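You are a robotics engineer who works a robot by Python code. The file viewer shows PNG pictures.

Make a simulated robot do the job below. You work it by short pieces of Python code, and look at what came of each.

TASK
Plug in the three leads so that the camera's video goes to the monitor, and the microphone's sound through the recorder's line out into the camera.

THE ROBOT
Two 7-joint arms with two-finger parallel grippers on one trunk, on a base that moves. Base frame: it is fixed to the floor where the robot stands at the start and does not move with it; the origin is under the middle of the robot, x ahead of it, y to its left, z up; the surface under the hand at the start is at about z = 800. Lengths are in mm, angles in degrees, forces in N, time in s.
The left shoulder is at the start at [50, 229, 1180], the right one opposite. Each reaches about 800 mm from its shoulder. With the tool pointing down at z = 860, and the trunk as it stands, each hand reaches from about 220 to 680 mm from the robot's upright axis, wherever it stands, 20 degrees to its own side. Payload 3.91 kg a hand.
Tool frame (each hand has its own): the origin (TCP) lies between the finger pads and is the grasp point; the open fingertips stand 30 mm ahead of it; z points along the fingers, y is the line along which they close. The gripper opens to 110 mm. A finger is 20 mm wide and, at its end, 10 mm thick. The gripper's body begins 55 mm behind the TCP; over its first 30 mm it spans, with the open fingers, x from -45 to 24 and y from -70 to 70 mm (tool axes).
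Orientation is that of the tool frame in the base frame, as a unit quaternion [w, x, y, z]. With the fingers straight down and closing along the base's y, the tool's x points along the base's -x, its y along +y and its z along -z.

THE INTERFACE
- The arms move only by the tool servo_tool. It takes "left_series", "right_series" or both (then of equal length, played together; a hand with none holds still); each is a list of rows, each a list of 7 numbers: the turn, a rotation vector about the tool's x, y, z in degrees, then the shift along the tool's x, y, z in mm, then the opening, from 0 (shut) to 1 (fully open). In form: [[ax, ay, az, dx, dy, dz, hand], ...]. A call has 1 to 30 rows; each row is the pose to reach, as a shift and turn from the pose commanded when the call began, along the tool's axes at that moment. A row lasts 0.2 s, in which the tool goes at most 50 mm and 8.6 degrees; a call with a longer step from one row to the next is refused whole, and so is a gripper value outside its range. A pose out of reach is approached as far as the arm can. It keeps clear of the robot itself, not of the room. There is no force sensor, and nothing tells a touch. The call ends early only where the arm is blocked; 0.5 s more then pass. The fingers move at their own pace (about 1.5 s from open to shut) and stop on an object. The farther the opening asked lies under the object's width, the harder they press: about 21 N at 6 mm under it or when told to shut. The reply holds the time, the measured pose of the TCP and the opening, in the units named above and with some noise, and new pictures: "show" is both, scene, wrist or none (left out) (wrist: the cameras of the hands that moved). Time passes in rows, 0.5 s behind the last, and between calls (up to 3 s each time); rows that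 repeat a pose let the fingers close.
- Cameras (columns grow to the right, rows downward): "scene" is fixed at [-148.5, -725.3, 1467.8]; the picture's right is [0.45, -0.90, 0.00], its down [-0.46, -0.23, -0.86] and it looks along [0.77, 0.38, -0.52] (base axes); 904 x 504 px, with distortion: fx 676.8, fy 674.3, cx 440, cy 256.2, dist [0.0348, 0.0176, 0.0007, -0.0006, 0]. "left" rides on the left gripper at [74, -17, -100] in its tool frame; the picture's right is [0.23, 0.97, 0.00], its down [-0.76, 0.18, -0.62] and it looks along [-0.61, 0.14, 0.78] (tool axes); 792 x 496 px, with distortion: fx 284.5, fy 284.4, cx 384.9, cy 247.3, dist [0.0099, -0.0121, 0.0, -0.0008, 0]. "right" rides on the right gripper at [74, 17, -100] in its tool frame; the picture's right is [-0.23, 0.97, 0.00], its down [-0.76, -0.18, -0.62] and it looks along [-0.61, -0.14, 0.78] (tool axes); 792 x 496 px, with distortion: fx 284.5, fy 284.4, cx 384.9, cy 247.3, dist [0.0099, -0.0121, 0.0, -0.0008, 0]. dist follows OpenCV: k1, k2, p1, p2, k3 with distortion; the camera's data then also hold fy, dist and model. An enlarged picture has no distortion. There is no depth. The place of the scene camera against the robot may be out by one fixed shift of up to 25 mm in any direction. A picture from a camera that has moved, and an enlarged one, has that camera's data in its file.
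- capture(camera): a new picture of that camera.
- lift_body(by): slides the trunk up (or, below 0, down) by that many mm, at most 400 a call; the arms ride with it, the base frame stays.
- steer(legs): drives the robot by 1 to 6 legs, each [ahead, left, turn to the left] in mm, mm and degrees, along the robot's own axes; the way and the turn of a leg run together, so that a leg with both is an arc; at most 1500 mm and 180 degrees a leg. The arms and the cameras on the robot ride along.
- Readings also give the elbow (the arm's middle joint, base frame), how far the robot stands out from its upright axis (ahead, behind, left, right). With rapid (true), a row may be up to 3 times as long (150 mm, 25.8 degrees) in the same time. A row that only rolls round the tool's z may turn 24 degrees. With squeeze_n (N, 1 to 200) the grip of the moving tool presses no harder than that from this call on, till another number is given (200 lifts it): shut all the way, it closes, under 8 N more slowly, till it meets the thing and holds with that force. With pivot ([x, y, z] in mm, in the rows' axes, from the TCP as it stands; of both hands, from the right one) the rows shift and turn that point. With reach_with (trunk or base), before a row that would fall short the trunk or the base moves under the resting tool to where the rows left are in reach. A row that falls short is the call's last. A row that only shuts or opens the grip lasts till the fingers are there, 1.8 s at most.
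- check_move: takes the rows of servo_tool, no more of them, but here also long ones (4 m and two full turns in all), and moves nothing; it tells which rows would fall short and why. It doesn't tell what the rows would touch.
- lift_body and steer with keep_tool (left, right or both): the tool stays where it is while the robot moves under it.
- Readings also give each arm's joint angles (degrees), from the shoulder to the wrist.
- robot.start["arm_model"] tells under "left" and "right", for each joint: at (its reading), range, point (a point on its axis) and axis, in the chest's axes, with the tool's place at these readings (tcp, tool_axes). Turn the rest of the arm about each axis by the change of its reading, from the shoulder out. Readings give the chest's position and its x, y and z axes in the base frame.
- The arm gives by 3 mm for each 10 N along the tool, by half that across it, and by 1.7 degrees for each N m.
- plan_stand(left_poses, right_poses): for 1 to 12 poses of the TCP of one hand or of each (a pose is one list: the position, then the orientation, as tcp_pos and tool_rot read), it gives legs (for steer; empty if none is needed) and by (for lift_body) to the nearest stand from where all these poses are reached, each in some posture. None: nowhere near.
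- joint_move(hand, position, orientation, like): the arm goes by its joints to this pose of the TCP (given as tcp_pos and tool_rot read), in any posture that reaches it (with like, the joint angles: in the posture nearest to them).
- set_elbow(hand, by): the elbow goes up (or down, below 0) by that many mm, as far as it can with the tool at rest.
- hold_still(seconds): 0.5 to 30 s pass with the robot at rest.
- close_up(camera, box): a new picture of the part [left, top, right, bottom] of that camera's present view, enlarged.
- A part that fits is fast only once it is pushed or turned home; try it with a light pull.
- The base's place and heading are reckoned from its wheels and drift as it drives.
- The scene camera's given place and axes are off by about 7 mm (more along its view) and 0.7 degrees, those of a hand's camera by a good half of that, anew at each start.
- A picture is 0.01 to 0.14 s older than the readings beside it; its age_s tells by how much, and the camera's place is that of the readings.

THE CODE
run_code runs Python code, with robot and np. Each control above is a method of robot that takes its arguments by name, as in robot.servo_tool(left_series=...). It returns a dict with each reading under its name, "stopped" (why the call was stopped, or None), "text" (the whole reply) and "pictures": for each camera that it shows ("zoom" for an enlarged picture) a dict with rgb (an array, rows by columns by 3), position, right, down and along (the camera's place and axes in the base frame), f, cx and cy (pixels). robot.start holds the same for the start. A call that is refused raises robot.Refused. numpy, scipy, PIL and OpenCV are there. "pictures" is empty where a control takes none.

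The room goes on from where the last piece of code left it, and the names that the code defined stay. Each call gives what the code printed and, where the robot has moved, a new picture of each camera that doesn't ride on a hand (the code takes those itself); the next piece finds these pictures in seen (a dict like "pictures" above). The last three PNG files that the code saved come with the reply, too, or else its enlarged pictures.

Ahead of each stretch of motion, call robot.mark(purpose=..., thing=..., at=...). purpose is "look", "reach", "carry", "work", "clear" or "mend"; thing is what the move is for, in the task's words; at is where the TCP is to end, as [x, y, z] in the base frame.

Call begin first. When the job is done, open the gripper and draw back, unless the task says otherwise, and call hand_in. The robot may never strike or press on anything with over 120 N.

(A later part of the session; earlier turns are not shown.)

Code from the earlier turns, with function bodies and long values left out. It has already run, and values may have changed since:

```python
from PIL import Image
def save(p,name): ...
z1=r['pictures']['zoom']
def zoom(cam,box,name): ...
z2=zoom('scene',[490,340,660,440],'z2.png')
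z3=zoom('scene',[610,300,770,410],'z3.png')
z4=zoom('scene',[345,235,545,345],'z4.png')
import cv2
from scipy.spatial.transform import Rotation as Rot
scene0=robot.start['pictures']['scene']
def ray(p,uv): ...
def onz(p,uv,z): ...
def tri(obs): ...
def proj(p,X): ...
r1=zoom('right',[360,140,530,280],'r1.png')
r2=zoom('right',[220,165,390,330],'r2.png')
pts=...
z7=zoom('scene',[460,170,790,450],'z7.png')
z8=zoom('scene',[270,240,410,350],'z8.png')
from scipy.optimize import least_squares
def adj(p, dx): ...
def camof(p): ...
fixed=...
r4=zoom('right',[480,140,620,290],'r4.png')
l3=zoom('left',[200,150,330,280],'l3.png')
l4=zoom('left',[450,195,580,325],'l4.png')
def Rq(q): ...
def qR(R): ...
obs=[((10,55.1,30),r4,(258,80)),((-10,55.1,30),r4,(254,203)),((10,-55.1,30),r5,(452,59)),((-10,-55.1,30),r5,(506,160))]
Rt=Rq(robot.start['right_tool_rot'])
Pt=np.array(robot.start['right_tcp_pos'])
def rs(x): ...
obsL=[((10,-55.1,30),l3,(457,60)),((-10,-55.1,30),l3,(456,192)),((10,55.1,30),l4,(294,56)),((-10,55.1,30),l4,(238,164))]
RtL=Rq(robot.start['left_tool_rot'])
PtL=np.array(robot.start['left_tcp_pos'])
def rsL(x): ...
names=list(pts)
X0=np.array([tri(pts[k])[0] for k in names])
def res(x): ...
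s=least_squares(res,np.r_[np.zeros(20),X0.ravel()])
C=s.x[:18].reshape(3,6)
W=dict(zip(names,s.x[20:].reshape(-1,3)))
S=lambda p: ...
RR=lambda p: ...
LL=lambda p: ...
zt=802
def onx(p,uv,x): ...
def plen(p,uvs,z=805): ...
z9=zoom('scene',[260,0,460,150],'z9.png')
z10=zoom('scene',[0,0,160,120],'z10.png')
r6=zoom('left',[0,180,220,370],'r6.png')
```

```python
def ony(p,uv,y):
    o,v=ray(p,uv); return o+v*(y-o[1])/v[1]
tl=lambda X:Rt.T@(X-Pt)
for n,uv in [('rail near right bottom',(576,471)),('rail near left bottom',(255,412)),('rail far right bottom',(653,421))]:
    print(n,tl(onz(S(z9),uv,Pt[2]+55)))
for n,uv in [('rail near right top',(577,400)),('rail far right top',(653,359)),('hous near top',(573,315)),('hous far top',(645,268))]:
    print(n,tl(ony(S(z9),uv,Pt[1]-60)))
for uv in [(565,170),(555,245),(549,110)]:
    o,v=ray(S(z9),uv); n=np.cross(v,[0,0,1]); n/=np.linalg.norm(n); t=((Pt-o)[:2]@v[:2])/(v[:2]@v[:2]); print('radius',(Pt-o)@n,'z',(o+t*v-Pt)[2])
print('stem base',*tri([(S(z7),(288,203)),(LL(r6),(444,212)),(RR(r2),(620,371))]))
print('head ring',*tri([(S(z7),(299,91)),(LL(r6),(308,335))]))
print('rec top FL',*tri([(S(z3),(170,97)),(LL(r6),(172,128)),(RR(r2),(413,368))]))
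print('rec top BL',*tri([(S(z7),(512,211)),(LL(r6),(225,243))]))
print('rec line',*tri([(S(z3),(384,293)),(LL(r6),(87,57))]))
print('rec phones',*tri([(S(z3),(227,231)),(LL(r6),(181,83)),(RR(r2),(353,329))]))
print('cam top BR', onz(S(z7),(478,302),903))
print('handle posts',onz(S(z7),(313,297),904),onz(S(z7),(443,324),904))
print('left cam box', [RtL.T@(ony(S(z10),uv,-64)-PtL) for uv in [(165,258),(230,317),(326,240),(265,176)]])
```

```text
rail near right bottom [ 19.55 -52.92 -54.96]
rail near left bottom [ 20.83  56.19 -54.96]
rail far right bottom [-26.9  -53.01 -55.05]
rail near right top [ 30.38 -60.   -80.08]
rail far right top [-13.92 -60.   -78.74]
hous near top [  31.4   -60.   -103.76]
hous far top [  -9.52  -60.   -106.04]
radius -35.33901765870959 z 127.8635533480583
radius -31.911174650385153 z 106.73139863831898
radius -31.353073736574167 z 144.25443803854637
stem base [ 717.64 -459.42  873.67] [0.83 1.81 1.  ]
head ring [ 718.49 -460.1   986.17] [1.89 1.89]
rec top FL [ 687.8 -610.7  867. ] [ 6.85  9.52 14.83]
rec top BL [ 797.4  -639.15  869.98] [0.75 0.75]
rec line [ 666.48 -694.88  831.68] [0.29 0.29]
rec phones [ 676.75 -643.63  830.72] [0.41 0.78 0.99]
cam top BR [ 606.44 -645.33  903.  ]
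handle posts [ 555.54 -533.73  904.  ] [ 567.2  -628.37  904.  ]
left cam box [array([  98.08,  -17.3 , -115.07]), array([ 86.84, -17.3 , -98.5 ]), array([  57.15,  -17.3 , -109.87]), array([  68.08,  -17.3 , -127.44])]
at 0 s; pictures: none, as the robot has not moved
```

```python
rs_=[robot.capture(camera='right') for i in range(6)]
for r in rs_: print(r['clock'],r['right_tcp_pos'],r['right_tool_rot'],r['right_grip_width'],r['pictures']['right']['position'],r['pictures']['right']['along']*1000,r['robot x, y, heading'],r['chest position'],r['right_joint angles'])
print(rs_[0].keys())
AM=robot.start['arm_model']
def fk(h,q):
    m=AM[h]; T=np.eye(4); P=[]
    for i in range(7):
        a=np.array(m['axis'][i]); a=a/np.linalg.norm(a); p=np.array(m['point'][i])
        P.append(T[:3,:3]@p+T[:3,3])
        R=Rot.from_rotvec(a*np.radians(q[i]-m['at'][i])).as_matrix(); Ti=np.eye(4); Ti[:3,:3]=R; Ti[:3,3]=p-R@p; T=T@Ti
    return T[:3,:3]@np.array(m['tcp'])+T[:3,3], T[:3,:3]@np.array(m['tool_axes']).T, P
def Rz(a): return Rot.from_euler('z',a,degrees=True).as_matrix()
def Ry(a): return Rot.from_euler('y',a,degrees=True).as_matrix()
def Rx(a): return Rot.from_euler('x',a,degrees=True).as_matrix()
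R0=np.diag([-1.,1,-1])
def ori(psi,th=0,roll=0): return Rz(psi)@Rx(roll)@Ry(-th)@R0   # plug heading, lean back, roll (+: hand leans to the right of plug heading)
print(ori(0,12,20))
def ik(h,p,R,chest,head,q0):
    lo,hi=np.array(AM[h]['range']).T; Rb=Rz(head); pc=Rb.T@(np.array(p)-chest); Rc=Rb.T@R
    def f(q):
        a,B,_=fk(h,q); return np.r_[a-pc,200*Rot.from_matrix(B.T@Rc).as_rotvec(),0.01*(q-q0)]
    s=least_squares(f,np.clip(q0,lo+3.1,hi-3.1),bounds=(lo+3,hi-3)); return s.x,np.linalg.norm(f(s.x)[:6])
print(max(np.linalg.norm(fk('right',[0,90,0,a,0,0,0])[2][5]-np.array([50,-229,0])) for a in range(2,40)))
```

```text
Traceback (most recent call last):
  File "code14", line 3, in <module>
    for r in rs_: print(r['clock'],r['right_tcp_pos'],r['right_tool_rot'],r['right_grip_width'],r['pictures']['right']['position'],r['pictures']['right']['along']*1000,r['robot x, y, heading'],r['chest position'],r['right_joint angles'])
                        ~^^^^^^^^^
KeyError: 'clock'
at 0 s; pictures: none, as the robot has not moved
```

```python
print(rs_[0].keys(), rs_[0]['text'])
for r in rs_: print(r['pictures']['right']['position'],r['pictures']['right']['along']*1000)
AM=robot.start['arm_model']
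def fk(h,q):
    m=AM[h]; T=np.eye(4); P=[]
    for i in range(7):
        a=np.array(m['axis'][i]); a=a/np.linalg.norm(a); p=np.array(m['point'][i])
        P.append(T[:3,:3]@p+T[:3,3])
        R=Rot.from_rotvec(a*np.radians(q[i]-m['at'][i])).as_matrix(); Ti=np.eye(4); Ti[:3,:3]=R; Ti[:3,3]=p-R@p; T=T@Ti
    return T[:3,:3]@np.array(m['tcp'])+T[:3,3], T[:3,:3]@np.array(m['tool_axes']).T, P
def Rz(a): return Rot.from_euler('z',a,degrees=True).as_matrix()
def Ry(a): return Rot.from_euler('y',a,degrees=True).as_matrix()
def Rx(a): return Rot.from_euler('x',a,degrees=True).as_matrix()
R0=np.diag([-1.,1,-1])
def ori(psi,th=0,roll=0): return Rz(psi)@Rx(roll)@Ry(-th)@R0   # plug heading, lean back, roll (+: hand leans to the right of plug heading)
print(ori(0,12,20))
def ik(h,p,R,chest,head,q0):
    q0=np.array(q0,float)
    lo,hi=np.array(AM[h]['range']).T; Rb=Rz(head); pc=Rb.T@(np.array(p)-chest); Rc=Rb.T@R
    def f(q):
        a,B,_=fk(h,q); return np.r_[a-pc,200*Rot.from_matrix(B.T@Rc).as_rotvec(),0.01*(q-q0)]
    s=least_squares(f,np.clip(q0,lo+3.1,hi-3.1),bounds=(lo+3,hi-3)); return s.x,np.linalg.norm(f(s.x)[:6])
print(max(np.linalg.norm(fk('right',[0,90,0,a,0,0,0])[2][5]-np.array([50,-229,0])) for a in range(2,40)))
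def tcpfor(plug,R): return np.array(plug,float)-24*R[:,2]
T={'B1':((508,-372,808),ori(-93,12)),'camV':((490,-538,845),ori(6.4,12)),'B2':((547,-374,808),ori(-93,12)),'monIn':((663,-315,831),ori(-8,12)),
'G2':((634,-338,809),ori(-89,12)),'mic':((653,-447,831),ori(-11,12)),'G1':((594,-338,809),ori(-89,12)),'recMic':((643,-743,831),ori(-10,12,10)),
'Y2':((768,-146,808),ori(3,12)),'Ydrag':((620,-220,808),ori(20,12)),'recLine':((651,-692,831),ori(-10,12,20)),'camMic':((501,-633,845),ori(6.4,12))}
for base in [(120,-370,0),(120,-450,0),(100,-300,0)]:
    q=np.array(robot.start['right_joint angles']); print(base)
    for k,(p,R) in T.items():
        q2,e=ik('right',tcpfor(p,R),R,np.array([base[0],base[1],1180]),base[2],q); print('  ',k,q2.round(0),round(e,1))
        if e<1:q=q2
poses=[list(tcpfor(p,R))+qR(R) for k,(p,R) in T.items() if k!='Y2']
print(robot.plan_stand(right_poses=poses)['text'])
```

```text
dict_keys(['stopped', 'text', 'taken', 'pictures']) taken
[ 309.5 -349.2 1272.2] [ 607.9 -140.4 -781.5]
[ 309.5 -349.2 1272.2] [ 607.9 -140.4 -781.5]
[ 309.5 -349.2 1272.2] [ 607.9 -140.4 -781.5]
[ 309.5 -349.2 1272.2] [ 607.9 -140.4 -781.5]
[ 309.5 -349.2 1272.2] [ 607.9 -140.4 -781.5]
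[ 309.5 -349.2 1272.2] [ 607.9 -140.4 -781.5]
[[-0.98  0.    0.21]
 [ 0.07  0.94  0.33]
 [-0.2   0.34 -0.92]]
611.3357541827978
(120, -370, 0)
   B1 [-63. 144.  43. 127. -93.  39.  -3.] 180.4
   camV [ -63.  144.   32.  129. -116.   41.  -89.] 21.0
   B2 [-63. 144.  43. 123. -91.  38.  -7.] 186.5
   monIn [-63. 144.  46. 116. -98.  29. -93.] 221.3
   G2 [-63. 144.  45. 116. -89.  35. -18.] 232.9
   mic [-63. 144.  39. 111. -97.  32. -95.] 133.4
   G1 [-63. 144.  45. 120. -91.  36. -14.] 221.0
   recMic [ -63.  142.   10.   87.  -35.   22. -169.] 6.3
   Y2 [ -63.  144.   50.  113.  -97.   21. -105.] 388.5
   Ydrag [ -63.  144.   47.  121. -102.   23. -113.] 279.3
   recLine [ -63.  141.   15.   91.  -32.   18. -169.] 19.6
   camMic [ -63.  128.   29.  125. -115.   44. -108.] 0.0
(120, -450, 0)
   B1 [-63. 144.  47. 128. -92.  36.  -1.] 236.1
   camV [ -63.  144.   39.  131. -112.   39.  -89.] 71.0
   B2 [-63. 144.  47. 125. -91.  35.  -5.] 241.4
   monIn [-63. 144.  49. 118. -99.  27. -90.] 278.3
   G2 [-63. 144.  48. 118. -90.  33. -15.] 287.5
   mic [-63. 144.  44. 115. -98.  31. -91.] 183.8
   G1 [-63. 144.  48. 121. -90.  33. -11.] 276.6
   recMic [ -63.  144.   18.   95.  -62.   21. -138.] 15.5
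   Y2 [ -63.  144.   52.  115.  -98.   20. -102.] 448.7
   Ydrag [ -63.  144.   50.  123. -102.   22. -110.] 340.7
   recLine [ -63.  144.   19.   97.  -45.   14. -151.] 28.3
   camMic [ -63.  144.   31.  127. -115.   40.  -91.] 13.6
(100, -300, 0)
   B1 [-63. 144.  39. 123. -93.  41.  -8.] 138.8
   camV [ -63.  136.   28.  124. -114.   41. -102.] 0.0
   B2 [-63. 144.  39. 119. -91.  40. -13.] 146.9
   monIn [-63. 144.  43. 111. -96.  30. -98.] 182.3
   G2 [-63. 144.  42. 112. -88.  37. -23.] 195.7
   mic [ -63.  144.   35.  106.  -92.   32. -104.] 102.8
   G1 [-63. 144.  42. 115. -90.  38. -19.] 181.8
   recMic [ -63.  135.   13.   81.  -43.   26. -169.] 28.3
   Y2 [ -63.  144.   47.  109.  -95.   21. -109.] 347.0
   Ydrag [ -63.  144.   44.  118. -100.   24. -117.] 234.1
   recLine [ -63.  134.   16.   85.  -38.   24. -169.] 38.5
   camMic [ -54.  123.   17.  118. -105.   37. -127.] 0.0
legs: [[150.0, -225.0, 0.0], [0.0, 0.0, 15.0]]
by: 0.0
at 0 s; pictures: scene
```

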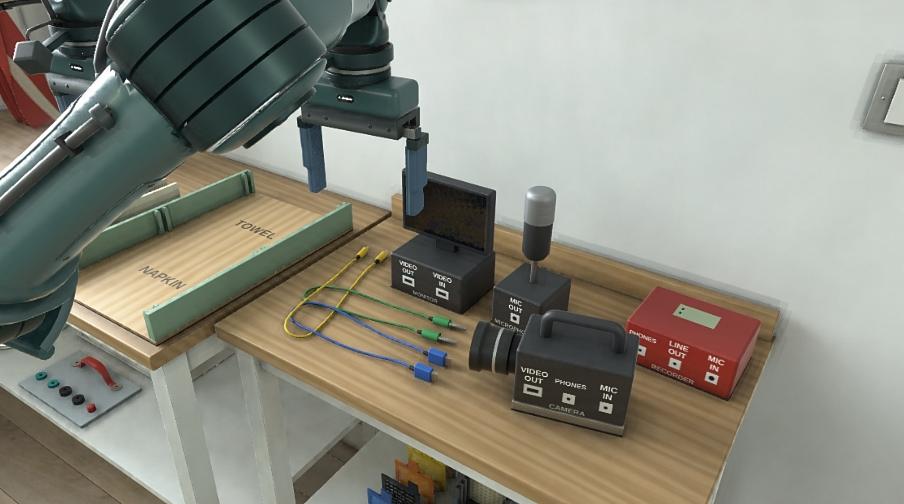

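```python
print(fk('right',[90,40,60,80,-50,80,-150])[2][3], fk('right',[90,40,-60,80,-50,80,-150])[2][3],fk('right',[90,40,60,80,-50,80,-150])[0],fk('right',[90,40,-60,80,-50,80,-150])[0])
def chain(h,base,q,T,cz=1180):
    print(base,q)
    for k,(p,R) in T.items():
        ch=np.array([base[0],base[1],cz])
        q2,e=ik(h,tcpfor(p,R),R,ch,base[2],q); print('  %-8s'%k,q2.round(0),round(e,1),'elbow',(Rz(base[2])@fk(h,q2)[2][3]+ch).round(0))
rng=np.random.default_rng(0)
lo,hi=np.array(AM['right']['range']).T
p,R=T['mic']
for i in range(25):
    q2,e=ik('right',tcpfor(p,R),R,np.array([120,-370,1180]),0,rng.uniform(lo,hi))
    if e<1: print(q2.round(0),fk('right',q2)[2][3].round(0))
```

```text
[ 276.37 -441.56   10.09] [ 298.63 -415.03    9.96] [  98.87 -589.47  306.87] [ 505.59 -104.75   58.5 ]
[ 106.    4. -144.   82.  106.  -40.   79.] [ 353. -237.   69.]
[  47.   12.  -51.   82. -147.   98. -123.] [ 283. -279. -199.]
[  66.   20.  -81.   82. -124.   83. -108.] [ 323. -318. -118.]
[  88.   18. -114.   82. -101.   63. -100.] [ 351. -306.  -18.]
[  31.  -15.  -12.   82.  -13. -104.   24.] [ 218. -142. -247.]
[  32.   -9.  -19.   82.   -4. -105.   31.] [ 229. -173. -248.]
[ 54.  17. -62.  82.  43. -93.  64.] [ 300. -300. -170.]
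[ 60.  19. -72.  82.  50. -88.  68.] [ 313. -312. -143.]
[ 52.  15. -59.  82.  40. -94.  62.] [ 295. -295. -179.]
[  30.  -20.   -6.   82.  -19. -102.   19.] [ 211. -121. -242.]
[  98.   12. -129.   82.   91.  -52.   82.] [ 355. -278.   29.]
[  82.   20. -104.   82. -107.   69. -101.] [ 345. -315.  -46.]
[  33.   -7.  -22.   82.   -0. -105.   34.] [ 234. -185. -247.]
[ 101.    9. -134.   82.  -84.   48.  -99.] [ 355. -266.   43.]
at 0 s; pictures: none, as the robot has not moved
```

```python
def ike(h,p,R,chest,head,q0,ez):
    q0=np.array(q0,float)
    lo,hi=np.array(AM[h]['range']).T; Rb=Rz(head); pc=Rb.T@(np.array(p)-chest); Rc=Rb.T@R
    def f(q):
        a,B,P=fk(h,q); return np.r_[a-pc,200*Rot.from_matrix(B.T@Rc).as_rotvec(),0.05*(P[3][2]-ez)]
    s=least_squares(f,np.clip(q0,lo+3.1,hi-3.1),bounds=(lo+3,hi-3)); return s.x,np.linalg.norm(f(s.x)[:6])
for base in [(120,-300,0),(150,-225,15),(140,-230,0)]:
    print(base)
    for k,(p,R) in T.items():
        ch=np.array([base[0],base[1],1180.])
        q2,e=ike('right',tcpfor(p,R),R,ch,base[2],[70,25,-80,85,-120,80,-100],-80); print('  %-8s'%k,q2.round(0),round(e,1),'elbow',(Rz(base[2])@fk('right',q2)[2][3]+ch).round(0))
```

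```text
(120, -300, 0)
  B1       [  75.   19. -103.   99. -108.   87.   -3.] 0.0 elbow [ 459. -612. 1100.]
  camV     [  57.   65.  -80.  128. -124.   76. -121.] 0.0 elbow [ 298. -801. 1100.]
  B2       [  75.   18. -101.   90. -107.   87.  -11.] 0.0 elbow [ 461. -605. 1100.]
  monIn    [  75.   10.  -94.   71. -114.   76. -106.] 0.0 elbow [ 468. -562. 1100.]
  G2       [  76.    4.  -99.   62. -105.   85.  -30.] 0.0 elbow [ 470. -532. 1100.]
  mic      [  73.   32.  -91.   87. -116.   75. -110.] 0.0 elbow [ 433. -674. 1100.]
  G1       [  76.    8. -100.   74. -105.   86.  -22.] 0.0 elbow [ 469. -555. 1100.]
  recMic   [  55.   64.  -66.   75.  -96.   64. -161.] 0.0 elbow [ 300. -799. 1100.]
  Y2       [  72.  -20.  -90.   24. -112.   57. -134.] 67.5 elbow [ 440. -404. 1091.]
  Ydrag    [  76.   -1. -101.   68. -110.   67. -125.] 0.0 elbow [ 469. -503. 1100.]
  recLine  [  57.   63.  -70.   76.  -86.   59. -162.] 0.0 elbow [ 306. -797. 1100.]
  camMic   [  26.   75.  -45.  122. -119.   73. -142.] 0.0 elbow [ 225. -824. 1100.]
(150, -225, 15)
  B1       [  67.   54.  -99.  125. -117.   88.    3.] 0.0 elbow [ 496. -616. 1100.]
  camV     [ 118.  119. -142.  139. -127.   73. -142.] 0.0 elbow [ 215. -730. 1100.]
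  B2       [  67.   53.  -96.  118. -115.   88.   -4.] 0.0 elbow [ 497. -614. 1100.]
  monIn    [  69.   47.  -89.  104. -120.   78.  -96.] 0.0 elbow [ 517. -585. 1100.]
  G2       [  71.   43.  -94.   98. -110.   87.  -18.] 0.0 elbow [ 528. -563. 1100.]
  mic      [  51.   68.  -70.  111. -121.   76. -109.] 0.0 elbow [ 435. -676. 1100.]
  G1       [  71.   45.  -96.  106. -112.   87.  -11.] 0.0 elbow [ 523. -574. 1100.]
  recMic   [ 126.  101. -144.   82.  -89.   57. -169.] 13.2 elbow [ 307. -737. 1137.]
  Y2       [  75.    9.  -96.   50. -106.   68. -122.] 0.0 elbow [ 553. -382. 1100.]
  Ydrag    [  73.   35.  -99.  103. -120.   71. -110.] 0.0 elbow [ 544. -522. 1100.]
  recLine  [ 124.  101. -144.   86.  -79.   53. -169.] 15.8 elbow [ 309. -737. 1141.]
  camMic   [ 113.  127. -128.  126. -116.   71. -166.] 0.0 elbow [ 171. -721. 1100.]
(140, -230, 0)
  B1       [  74.   33. -102.  110. -112.   87.   -5.] 0.0 elbow [ 449. -610. 1100.]
  camV     [  22.   75.  -44.  129. -123.   74. -136.] 0.0 elbow [ 238. -755. 1100.]
  B2       [  74.   31. -100.  102. -110.   87.  -12.] 0.0 elbow [ 454. -602. 1100.]
  monIn    [  74.   23.  -93.   85. -115.   76. -106.] 0.0 elbow [ 471. -564. 1100.]
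  G2       [  75.   18.  -98.   78. -107.   85.  -28.] 0.0 elbow [ 479. -538. 1100.]
  mic      [  70.   44.  -88.   95. -117.   74. -114.] 0.0 elbow [ 414. -659. 1100.]
  G1       [  75.   22.  -99.   88. -108.   86.  -21.] 0.0 elbow [ 474. -557. 1100.]
  recMic   [  57.   69.  -71.   71.  -91.   61. -169.] 10.1 elbow [ 300. -743. 1117.]
  Y2       [  72.  -20.  -90.   18. -109.   62. -141.] 22.7 elbow [ 461. -334. 1094.]
  Ydrag    [  76.   13. -101.   85. -114.   68. -121.] 0.0 elbow [ 486. -509. 1100.]
  recLine  [  43.   66.  -50.   73.  -90.   65. -169.] 9.8 elbow [ 296. -735. 1084.]
  camMic   [ -18.   75.    2.  119. -115.   71. -158.] 0.0 elbow [ 185. -759. 1100.]
at 0 s; pictures: none, as the robot has not moved
```

```python
from scipy.spatial.transform import Slerp
last=dict(robot.start)
cmd={}
def sync(r,hs=('left','right')):
    for h in hs: cmd[h]=[np.array(r[h+'_tcp_pos'],float),Rq(r[h+'_tool_rot']),cmd[h][2] if h in cmd else 110.]
sync(last)
def mkpath(h,wps,v=200,w=36,smooth=0.4):
    # wps: list of (pos,R,grip_mm[,speed]); None keeps the last
    P,R,G=cmd[h]; keys=[(0.,P,R,G)]; t=0
    for wp in wps:
        p=P if wp[0] is None else np.array(wp[0],float); r=R if wp[1] is None else wp[1]; g=G if wp[2] is None else wp[2]
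        vv=wp[3] if len(wp)>3 else v
        t+=max(np.linalg.norm(p-P)/vv,np.degrees(Rot.from_matrix(R.T@r).magnitude())/w,abs(g-G)/70,0.02)
        keys.append((t,p,r,g)); P,R,G=p,r,g
    n=max(1,int(np.ceil((t+smooth)/0.2-1e-6))); sc=(n*0.2-smooth)/t if n*0.2>smooth else 1
    ts=np.array([k[0] for k in keys])*sc; sl=Slerp(ts,Rot.from_matrix([k[2] for k in keys])); PP=np.array([k[1] for k in keys]); GG=np.array([k[3] for k in keys])
    out=[]
    for i in range(1,n+1):
        tt=np.clip(i*0.2-np.linspace(0,smooth,9),0,ts[-1])
        out.append((np.array([np.interp(tt,ts,PP[:,j]).mean() for j in range(3)]),sl(tt).mean().as_matrix(),np.interp(tt,ts,GG).mean()))
    out[-1]=(P,R,G)
    return out
def torows(h,path):
    P,R,_=cmd[h]
    return [[float(x) for x in np.r_[np.degrees(Rot.from_matrix(R.T@r).as_rotvec()),R.T@(p-P),np.clip(g/110,0,1)]] for p,r,g in path]
def rep(r,h):
    P=np.array(r[h+'_tcp_pos']); R=Rq(r[h+'_tool_rot'])
    print(h,'t',r['clock'],'pos',P,'err',P-cmd[h][0],'roterr',np.degrees(Rot.from_matrix(R@cmd[h][1].T).as_rotvec()),'grip',r[h+'_grip_width'],'q',r[h+'_joint angles'],'chest',r['chest position'],'stopped',r['stopped'])
def play(h,path,**kw):
    global last
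    while path:
        part,path=path[:30],path[30:]
        r=robot.servo_tool(**{h+'_series':torows(h,part)},**kw); last=r
        cmd[h]=list(part[-1]); rep(r,h)
        if r['stopped']:
            print(r['text']); sync(r,(h,)); break
    return r
def go(h,wps,v=200,w=36,smooth=0.4,**kw): return play(h,mkpath(h,wps,v,w,smooth),**kw)
def chk(h,wps):
    print(robot.check_move(**{h+'_series':torows(h,[(np.array(a[0],float),a[1],110) for a in wps])})['text'])
base=np.array([125,-315,0.]); b0=np.array([4.1,-2.4,0])
def lookori(az,el):  # camera on top
    z=Rz(az)@np.array([np.cos(np.radians(el)),0,np.sin(np.radians(el))]); y=np.cross(z,[0,0,1.]); y/=np.linalg.norm(y); return np.c_[np.cross(y,z),y,z]
def fakecam(h,P,R):
    p0,Pt_,Rt_=(left0,PtL,RtL) if h=='left' else (right0,Pt,Rt)
    q={k:v for k,v in p0.items() if k!='rgb'}; q['position']=P+R@Rt_.T@(p0['position']-Pt_)
    for k in('right','down','along'): q[k]=R@Rt_.T@p0[k]
    return q
socks={'monIn':(678,-317,831),'mic':(668,-450,831),'recLine':(666,-695,831),'recMic':(658,-746,831),'camV':(506,-537,845),'camMic':(517,-631,845)}
for name,RL in [('top',lookori(-72,-15)),('below',ori(-72,45))]:
    PL=np.array([430,-20,1130.])-RL@np.array([74,-17,-100]); fc=fakecam('left',PL,RL)
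    print(name,PL,{k:proj(fc,X).round(0) for k,X in socks.items()})
    print(ik('left',PL,RL,base+[0,0,1180],0,robot.start['left_joint angles']))
    chk('left',[(PL-base+b0,RL)])
Rb=ori(-93,12); 
chk('right',[(np.array([508,-350,1020])-base+b0,Rb),(np.array([508,-365,835])-base+b0,Rb)])
```

```text
top [ 437.76  -98.9  1032.64] {'monIn': array([262., 154.]), 'mic': array([313., 119.]), 'recLine': array([367.,  75.]), 'recMic': array([379.,  69.]), 'camV': array([412., 126.]), 'camMic': array([420., 105.])}
(array([  94.61,  101.33, -116.93,  133.08,  -20.75,   36.41,  -95.93]), np.float64(0.005598768103630955))
every row is in reach
below [ 484.19 -131.76 1111.62] {'monIn': array([474.,  87.]), 'mic': array([417., 123.]), 'recLine': array([364., 163.]), 'recMic': array([355., 168.]), 'camV': array([318., 116.]), 'camMic': array([313., 138.])}
(array([  43.34,   35.33,   -3.98,  136.23,  -88.08,  112.  , -169.  ]), np.float64(52.413348235278136))
left hand would fall short: row 1 (row 1: joint 7 at its end (1 is at the shoulder); short by 35.0 mm and 12.0 degrees; another posture of the arm reaches the last pose; with reach_with the robot looks for a place from which the rows are in reach)
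right hand would fall short: row 1, 2 (row 1: the arm would meet the other arm; short by 146.0 mm and 37.0 degrees; another posture of the arm reaches the last pose; with reach_with the robot looks for a place from which the rows are in reach)
at 0 s; pictures: scene
```

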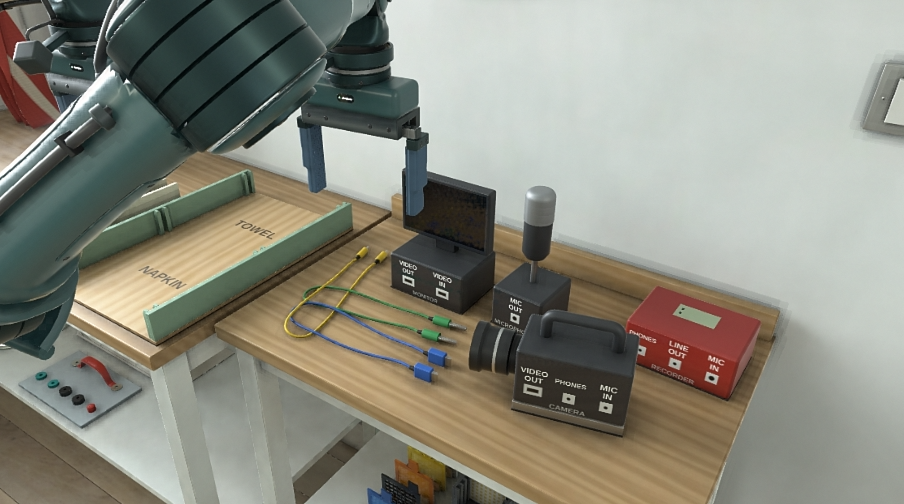

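```python
def zat(cam,p,X,half=None):
    u,v=proj(p,X); Wd,Hd=(904,504) if cam=='scene' else (792,496)
    hw=half or Wd/12; hh=hw*Hd/Wd
    u=np.clip(u,hw,Wd-hw); v=np.clip(v,hh,Hd-hh)
    return robot.close_up(camera=cam,box=[float(u-hw),float(v-hh),float(u+hw),float(v+hh)])['pictures']['zoom']
socks.update({'monOut':(688,-249,831),'camPh':(511,-584,845),'recPh':(677,-644,831)})
SZ={k:zat('scene',S(scene0),X,40) for k,X in socks.items()}
RZ={k:zat('right',RR(right0),socks[k],33) for k in ['monIn','monOut','mic','camV','camPh','camMic','recPh']}
LZ={k:zat('left',LL(left0),socks[k],33) for k in ['mic','recPh']}
SZ['green']=zat('scene',S(scene0),(614,-350,809),40); SZ['yellow']=zat('scene',S(scene0),(768,-127,809),40)
RZ['green']=zat('right',RR(right0),(614,-350,809),33); LZ['green']=zat('left',LL(left0),(614,-350,809),33)
def sheet(imgs,name,cols=3,w=452):
    ims=[cv2.resize(np.asarray(i),(w,int(w*i.shape[0]/i.shape[1])),interpolation=cv2.INTER_AREA) for i in imgs]
    h=max(i.shape[0] for i in ims); rows=(len(ims)+cols-1)//cols; A=np.zeros((rows*h,cols*w,3),'uint8')
    for n,i in enumerate(ims): A[n//cols*h:n//cols*h+i.shape[0],n%cols*w:n%cols*w+w]=i
    Image.fromarray(A).save(name)
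sheet([SZ[k]['rgb'] for k in socks],'s1.png'); save(SZ['green'],'s2.png'); save(SZ['yellow'],'s3.png')
```

```text
at 0 s; pictures: s1.png, s2.png, s3.png
```

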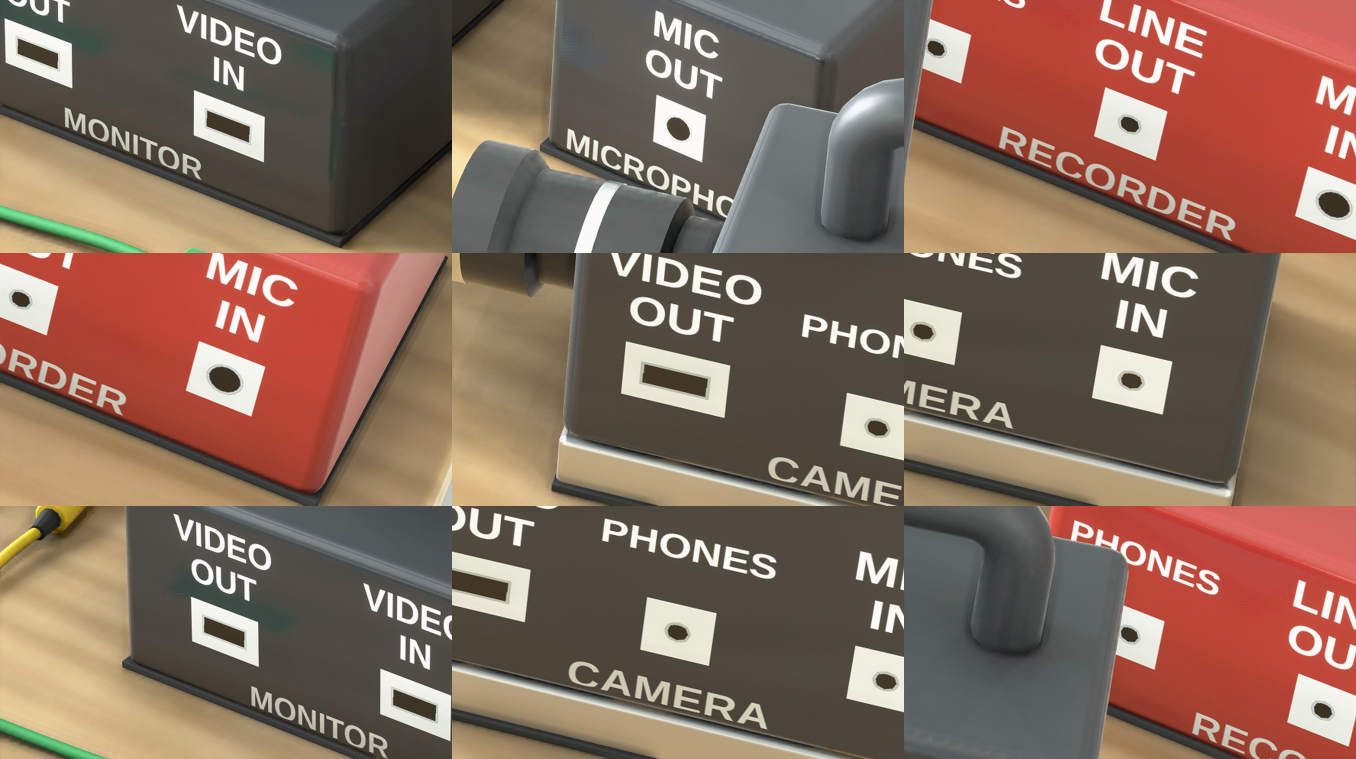

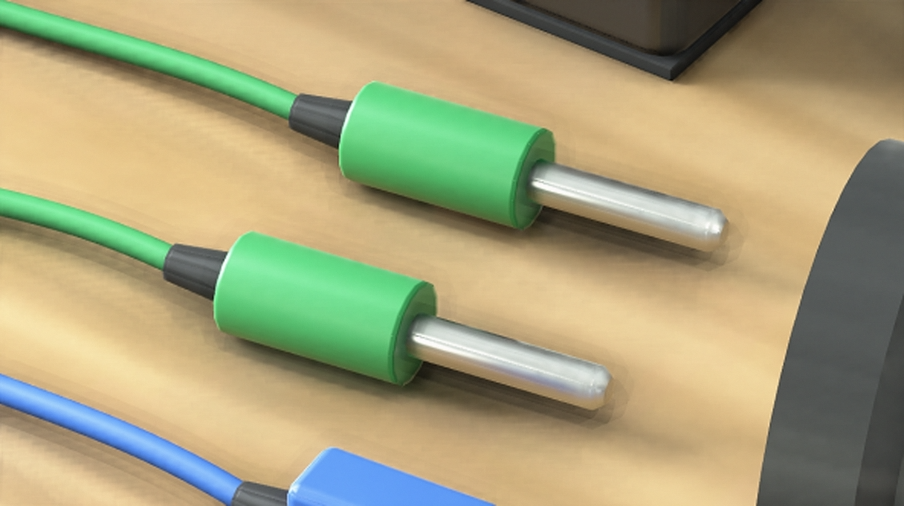

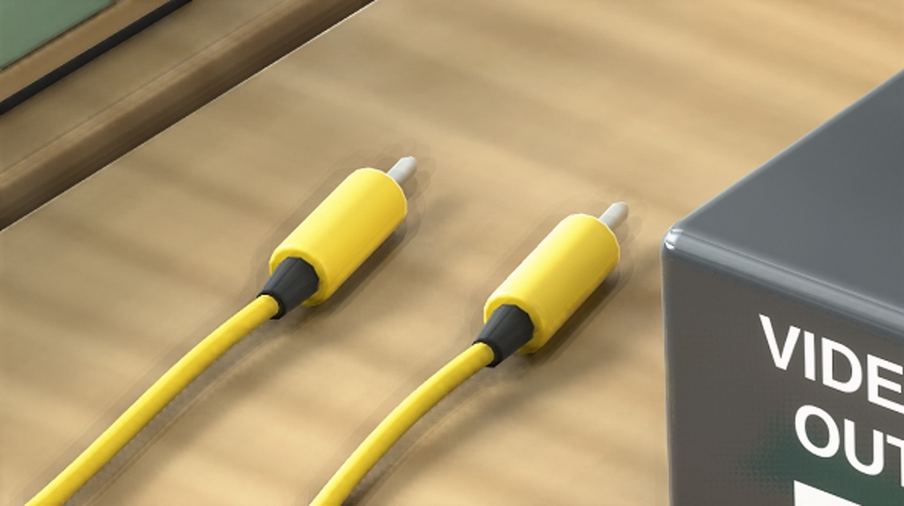

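```python
RL=lookori(-72,-15); PL=np.array([430,-20,1130.])-RL@np.array([74,-17,-100])
robot.mark(purpose='clear',thing='left hand, out of the way of the leads',at=[float(x) for x in PL-base+b0])
go('left',[(PL-base+b0,RL,110)],v=220,w=40)
Rh=ori(-93,6); Ph=np.array([503,-345,985.])
qh,e=ike('right',Ph,Rh,base+[0,0,1180],0,[70,25,-80,85,-120,80,-10],-20); print(qh,e)
```

```text
left t 4.1 pos [ 317.1  215.3 1033.8] err [0.24 1.6  1.16] roterr [0.04 0.21 0.31] grip 110.1 q [57.8, 99.3, -83.3, 132.8, -9.0, 34.2, -106.4] chest [1.0, -0.4, 1179.5] stopped None
[ 85.98  18.58 -86.88 106.93 -92.99  98.86   1.19] 3.1135206917092983e-13
at 4 s; pictures: scene
```

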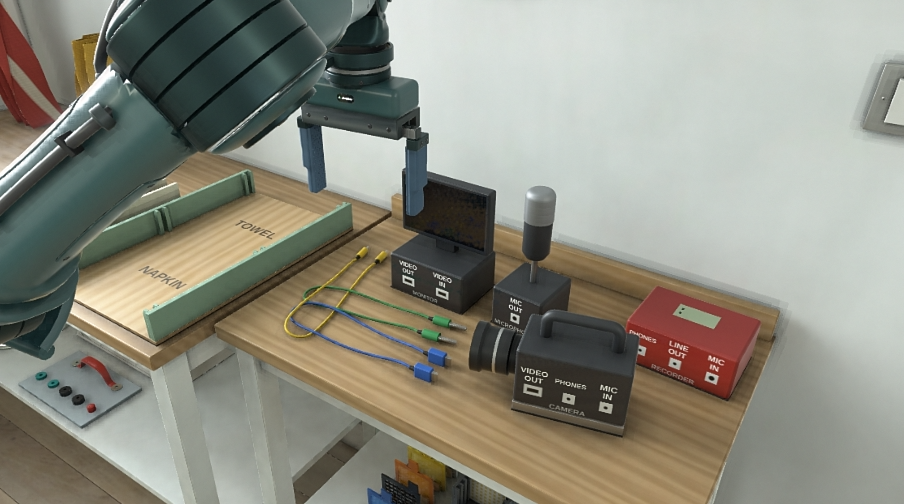

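```python
left1=robot.capture(camera='left')['pictures']['left']; save(left1,'left1.png'); left1_r=last
LZ1={k:zat('left',left1,socks[k],33) for k in socks}
sheet([LZ1[k]['rgb'] for k in socks],'s1.png')
robot.mark(purpose='reach',thing='blue video lead',at=[float(x) for x in Ph-base+b0])
r=robot.joint_move(hand='right',position=[float(x) for x in Ph-base+b0],orientation=[float(x) for x in qR(Rh)],like=[float(x) for x in qh]); last=r
print(r['text'])
cmd['right']=[Ph-base+b0,Rh,110]
right1=robot.capture(camera='right')['pictures']['right']; save(right1,'right1.png'); right1_r=last
```

```text
clock: 8.1
left_tcp_pos: [317.1, 214.9, 1034.3]
left_tool_rot: [0.358, 0.643, -0.465, 0.492]
left_grip_width: 110.1
left_joint angles: [59.2, 99.1, -84.7, 132.7, -9.5, 34.2, -106.0]
left_elbow: [24.1, 539.0, 1199.4]
right_tcp_pos: [381.6, -31.8, 985.8]
right_tool_rot: [0.037, 0.724, 0.688, -0.038]
right_grip_width: 110.2
right_joint angles: [85.1, 18.9, -86.0, 106.4, -93.8, 99.6, 0.3]
right_elbow: [349.3, -309.5, 1156.2]
trunk travel left (down, up): [-400.0, 103.0]
robot x, y, heading: [4.1, -2.4, -0.0]
stands out: [453.0, 295.0, 600.0, 363.0]
chest position: [0.2, 0.0, 1181.3]
chest axes: [[1.0, 0.0, 0.0001], [0.0, 1.0, -0.0001], [-0.0001, 0.0001, 1.0]]
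at 8 s; pictures: scene, left1.png, s1.png, right1.png
```

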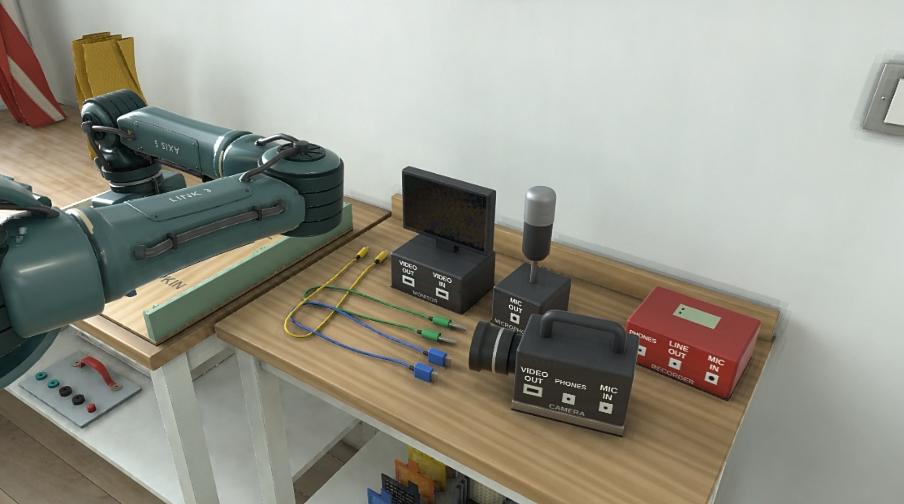

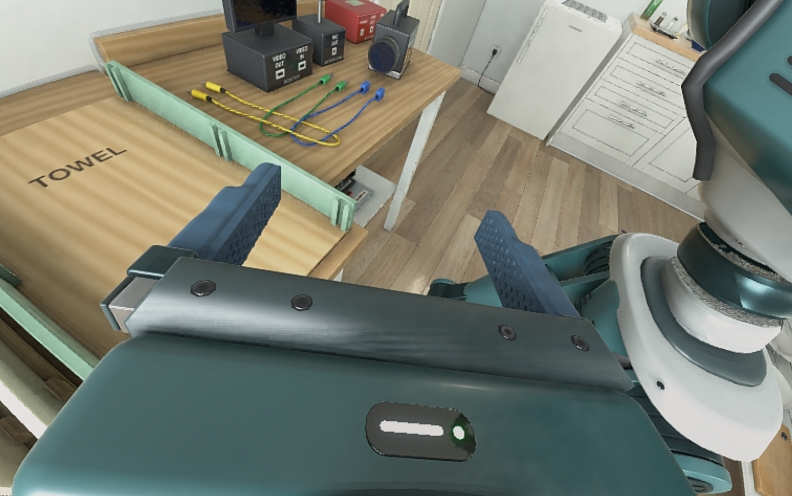

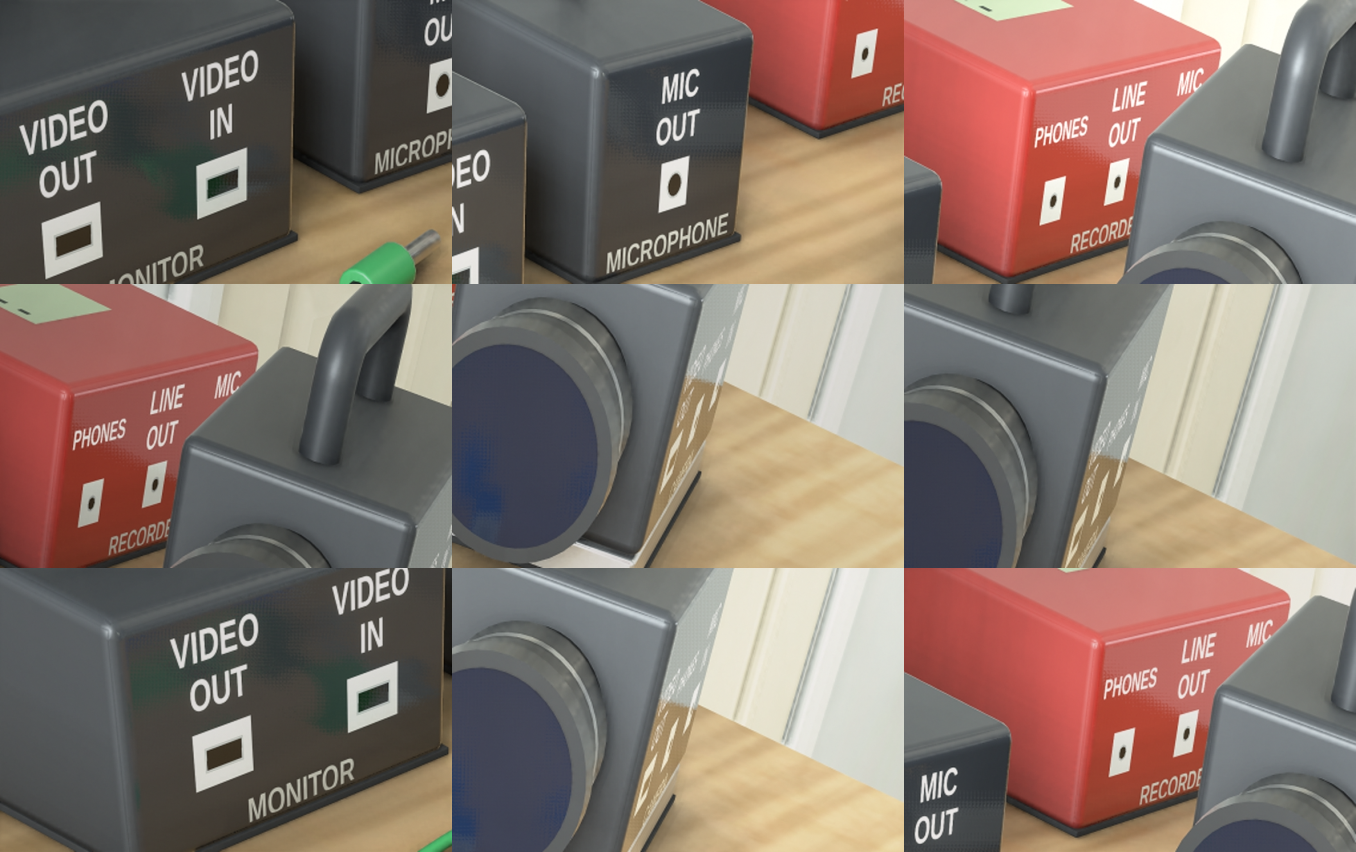

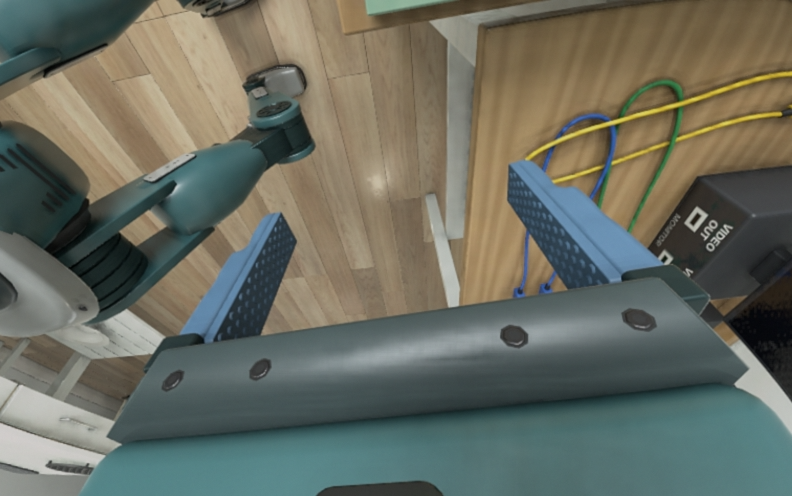

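```python
for uv in [(305,80),(248,85),(314,147),(290,100),(250,5)]:
    print(uv,[onz(RR(right1),uv,z) for z in (30,150,400)])
print('table corner',onz(RR(right1),(478,27),802),onz(RR(right1),(463,300),802),onz(LL(left1),(461,74),802),onz(LL(left1),(270,185),802))
print('leg feet',onz(LL(left1),(388,230),0),onz(RR(right1),(428,195),0),onz(RR(right1),(455,238),0),onz(RR(right0),(296,76),0),onz(RR(right0),(472,62),0))
print('shelf',tri([(LL(left1),(356,215)),(RR(right0),(280,100))]))
a=zoom('right',[0,0,480,340],'a.png')
RZ1={k:zat('right',right1,socks[k],33) for k in ['monOut']}
```

```text
(305, 80) [array([ 112.32, -139.89,   30.  ]), array([ 146.26, -118.44,  150.  ]), array([216.97, -73.74, 400.  ])]
(248, 85) [array([ -70.83, -101.14,   30.  ]), array([-15.78, -84.16, 150.  ]), array([ 98.92, -48.76, 400.  ])]
(314, 147) [array([  40.18, -353.25,   30.  ]), array([  82.44, -307.2 ,  150.  ]), array([ 170.47, -211.26,  400.  ])]
(290, 100) [array([  36.33, -180.07,   30.  ]), array([  79.03, -153.99,  150.  ]), array([167.99, -99.64, 400.  ])]
(250, 5) [array([52.88, 71.56, 30.  ]), array([ 93.67,  68.64, 150.  ]), array([178.66,  62.55, 400.  ])]
table corner [472.22  -6.01 802.  ] [ 429.01 -364.79  802.  ] [ 354.88 -710.67  802.  ] [527.96  15.84 802.  ]
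leg feet [ 392.54 -708.25    0.  ] [ 417.49 -714.87    0.  ] [  505.54 -1017.3      0.  ] [ 402.34 -724.22    0.  ] [508.95 -64.24   0.  ]
shelf (array([ 552.79, -866.63, -161.83]), array([69.31, 69.31]))
at 8 s; pictures: a.png
```

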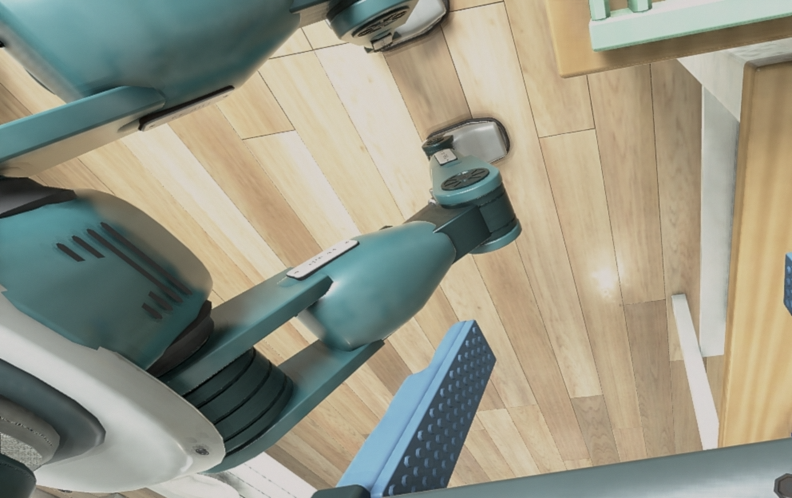

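```python
robot.mark(purpose='reach',thing='blue video lead',at=[float(x) for x in Ph])
r=robot.steer(legs=[[121,-313,0]]); last=r; print(r['text'])
sync(r)
right2=robot.capture(camera='right')['pictures']['right']; save(right2,'right2.png'); r2_r=last
left2=robot.capture(camera='left')['pictures']['left']; save(left2,'left2.png')
```

```text
clock: 11.6
left_tcp_pos: [439.6, -103.8, 1033.6]
left_tool_rot: [0.359, 0.642, -0.467, 0.49]
left_grip_width: 110.1
left_joint angles: [59.2, 99.1, -84.7, 132.7, -9.5, 34.2, -105.9]
left_elbow: [150.0, 218.5, 1196.4]
right_tcp_pos: [502.7, -352.5, 985.9]
right_tool_rot: [0.035, 0.725, 0.687, -0.038]
right_grip_width: 110.2
right_joint angles: [85.0, 19.0, -85.9, 106.4, -93.7, 99.6, 0.1]
right_elbow: [467.8, -631.0, 1156.8]
trunk travel left (down, up): [-401.0, 102.0]
robot x, y, heading: [124.5, -318.0, 0.1]
stands out: [453.0, 295.0, 600.0, 364.0]
chest position: [121.6, -317.5, 1181.6]
chest axes: [[1.0, -0.0023, 0.0003], [0.0023, 1.0, -0.0004], [-0.0003, 0.0004, 1.0]]
at 12 s; pictures: scene, right2.png, left2.png
```

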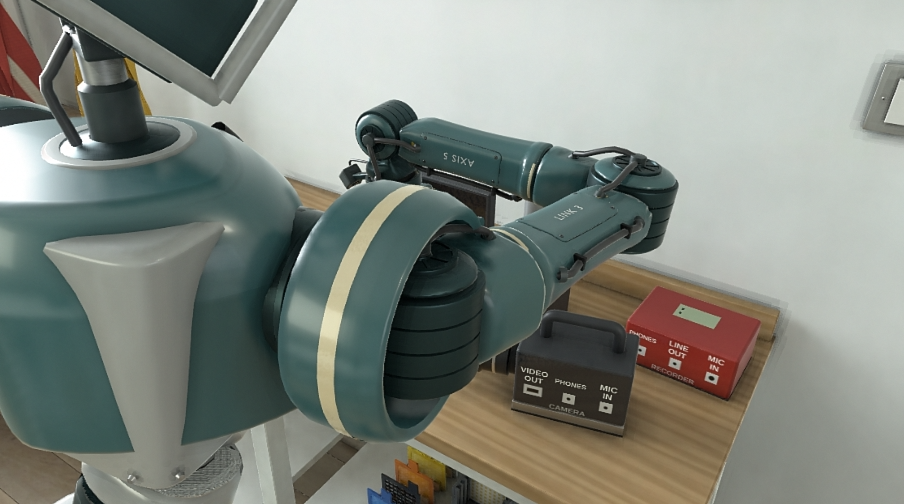

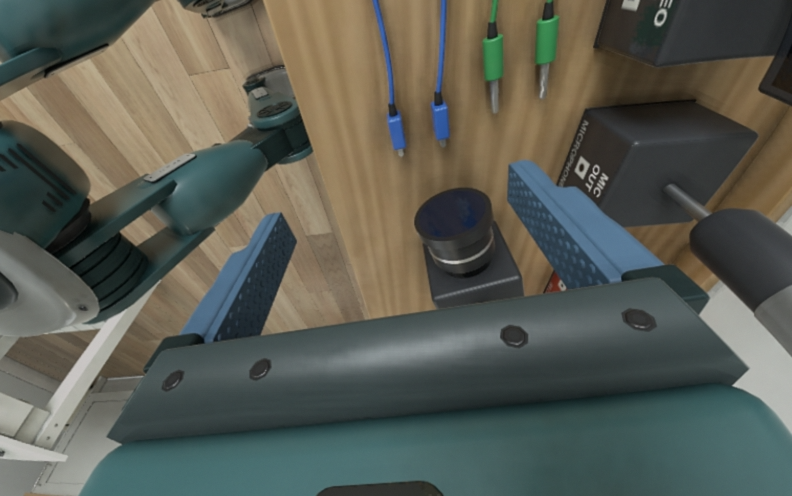

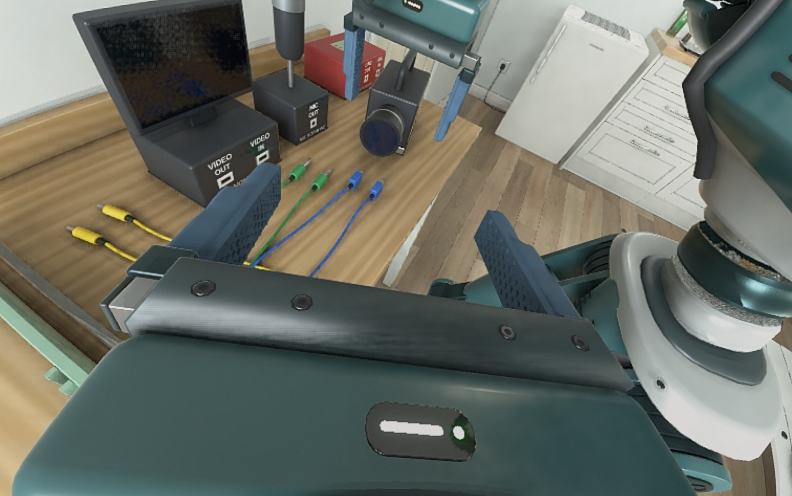

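```python
def camT(p): return np.c_[p['right'],p['down'],p['along']],np.array(p['position'],float)
for p,r,h in [(right0,robot.start,'right'),(right1,right1_r,'right'),(right2,r2_r,'right'),(left0,robot.start,'left'),(left1,left1_r,'left'),(left2,r2_r,'left')]:
    R=Rq(r[h+'_tool_rot']); P=np.array(r[h+'_tcp_pos']); Rc,Pc=camT(p)
    print(h,R.T@(Pc-P),np.degrees(Rot.from_matrix(R.T@Rc).as_rotvec()))
def zbox(cam,u,v,hw=40):
    hh=hw*496/792 if cam!='scene' else hw*504/904
    Wd,Hd=(904,504) if cam=='scene' else (792,496)
    u=np.clip(u,hw,Wd-hw); v=np.clip(v,hh,Hd-hh)
    return robot.close_up(camera=cam,box=[float(u-hw),float(v-hh),float(u+hw),float(v+hh)])['pictures']['zoom']
rb2=zbox('right',420,125,66); save(rb2,'a.png')
rg2=zbox('right',520,60,90)
RZ2={'mic':zbox('right',583,168,40)}
LZ2={'mic':zbox('left',314,123,33),'monIn':zbox('left',263,158,33),'monOut':zbox('left',226,180,33),'recLine':zbox('left',366,80,33),'recMic':zbox('left',378,70,33),'camV':zbox('left',410,125,33)}
lb2=zbox('left',366,186,40); save(lb2,'b.png')
lg2=zbox('left',310,175,40)
lf2a=zbox('left',350,90,33); lf2b=zbox('left',442,132,33)
sheet([x['rgb'] for x in list(LZ2.values())+[RZ2['mic'],lf2a,lf2b]],'s1.png')
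```

```text
right [  74.3    17.5  -101.55] [-27.65 -34.59  98.79]
right [  73.7    18.47 -100.65] [-27.22 -34.65  98.77]
right [  75.4    19.3  -100.54] [-27.35 -34.57  98.73]
left [  73.6   -15.7  -101.45] [-32.4  -25.65  73.76]
left [  73.1   -17.04 -100.09] [-32.61 -25.7   73.85]
left [ 73.03 -15.61 -99.69] [-32.33 -25.77  73.75]
at 12 s; pictures: a.png, b.png, s1.png
```

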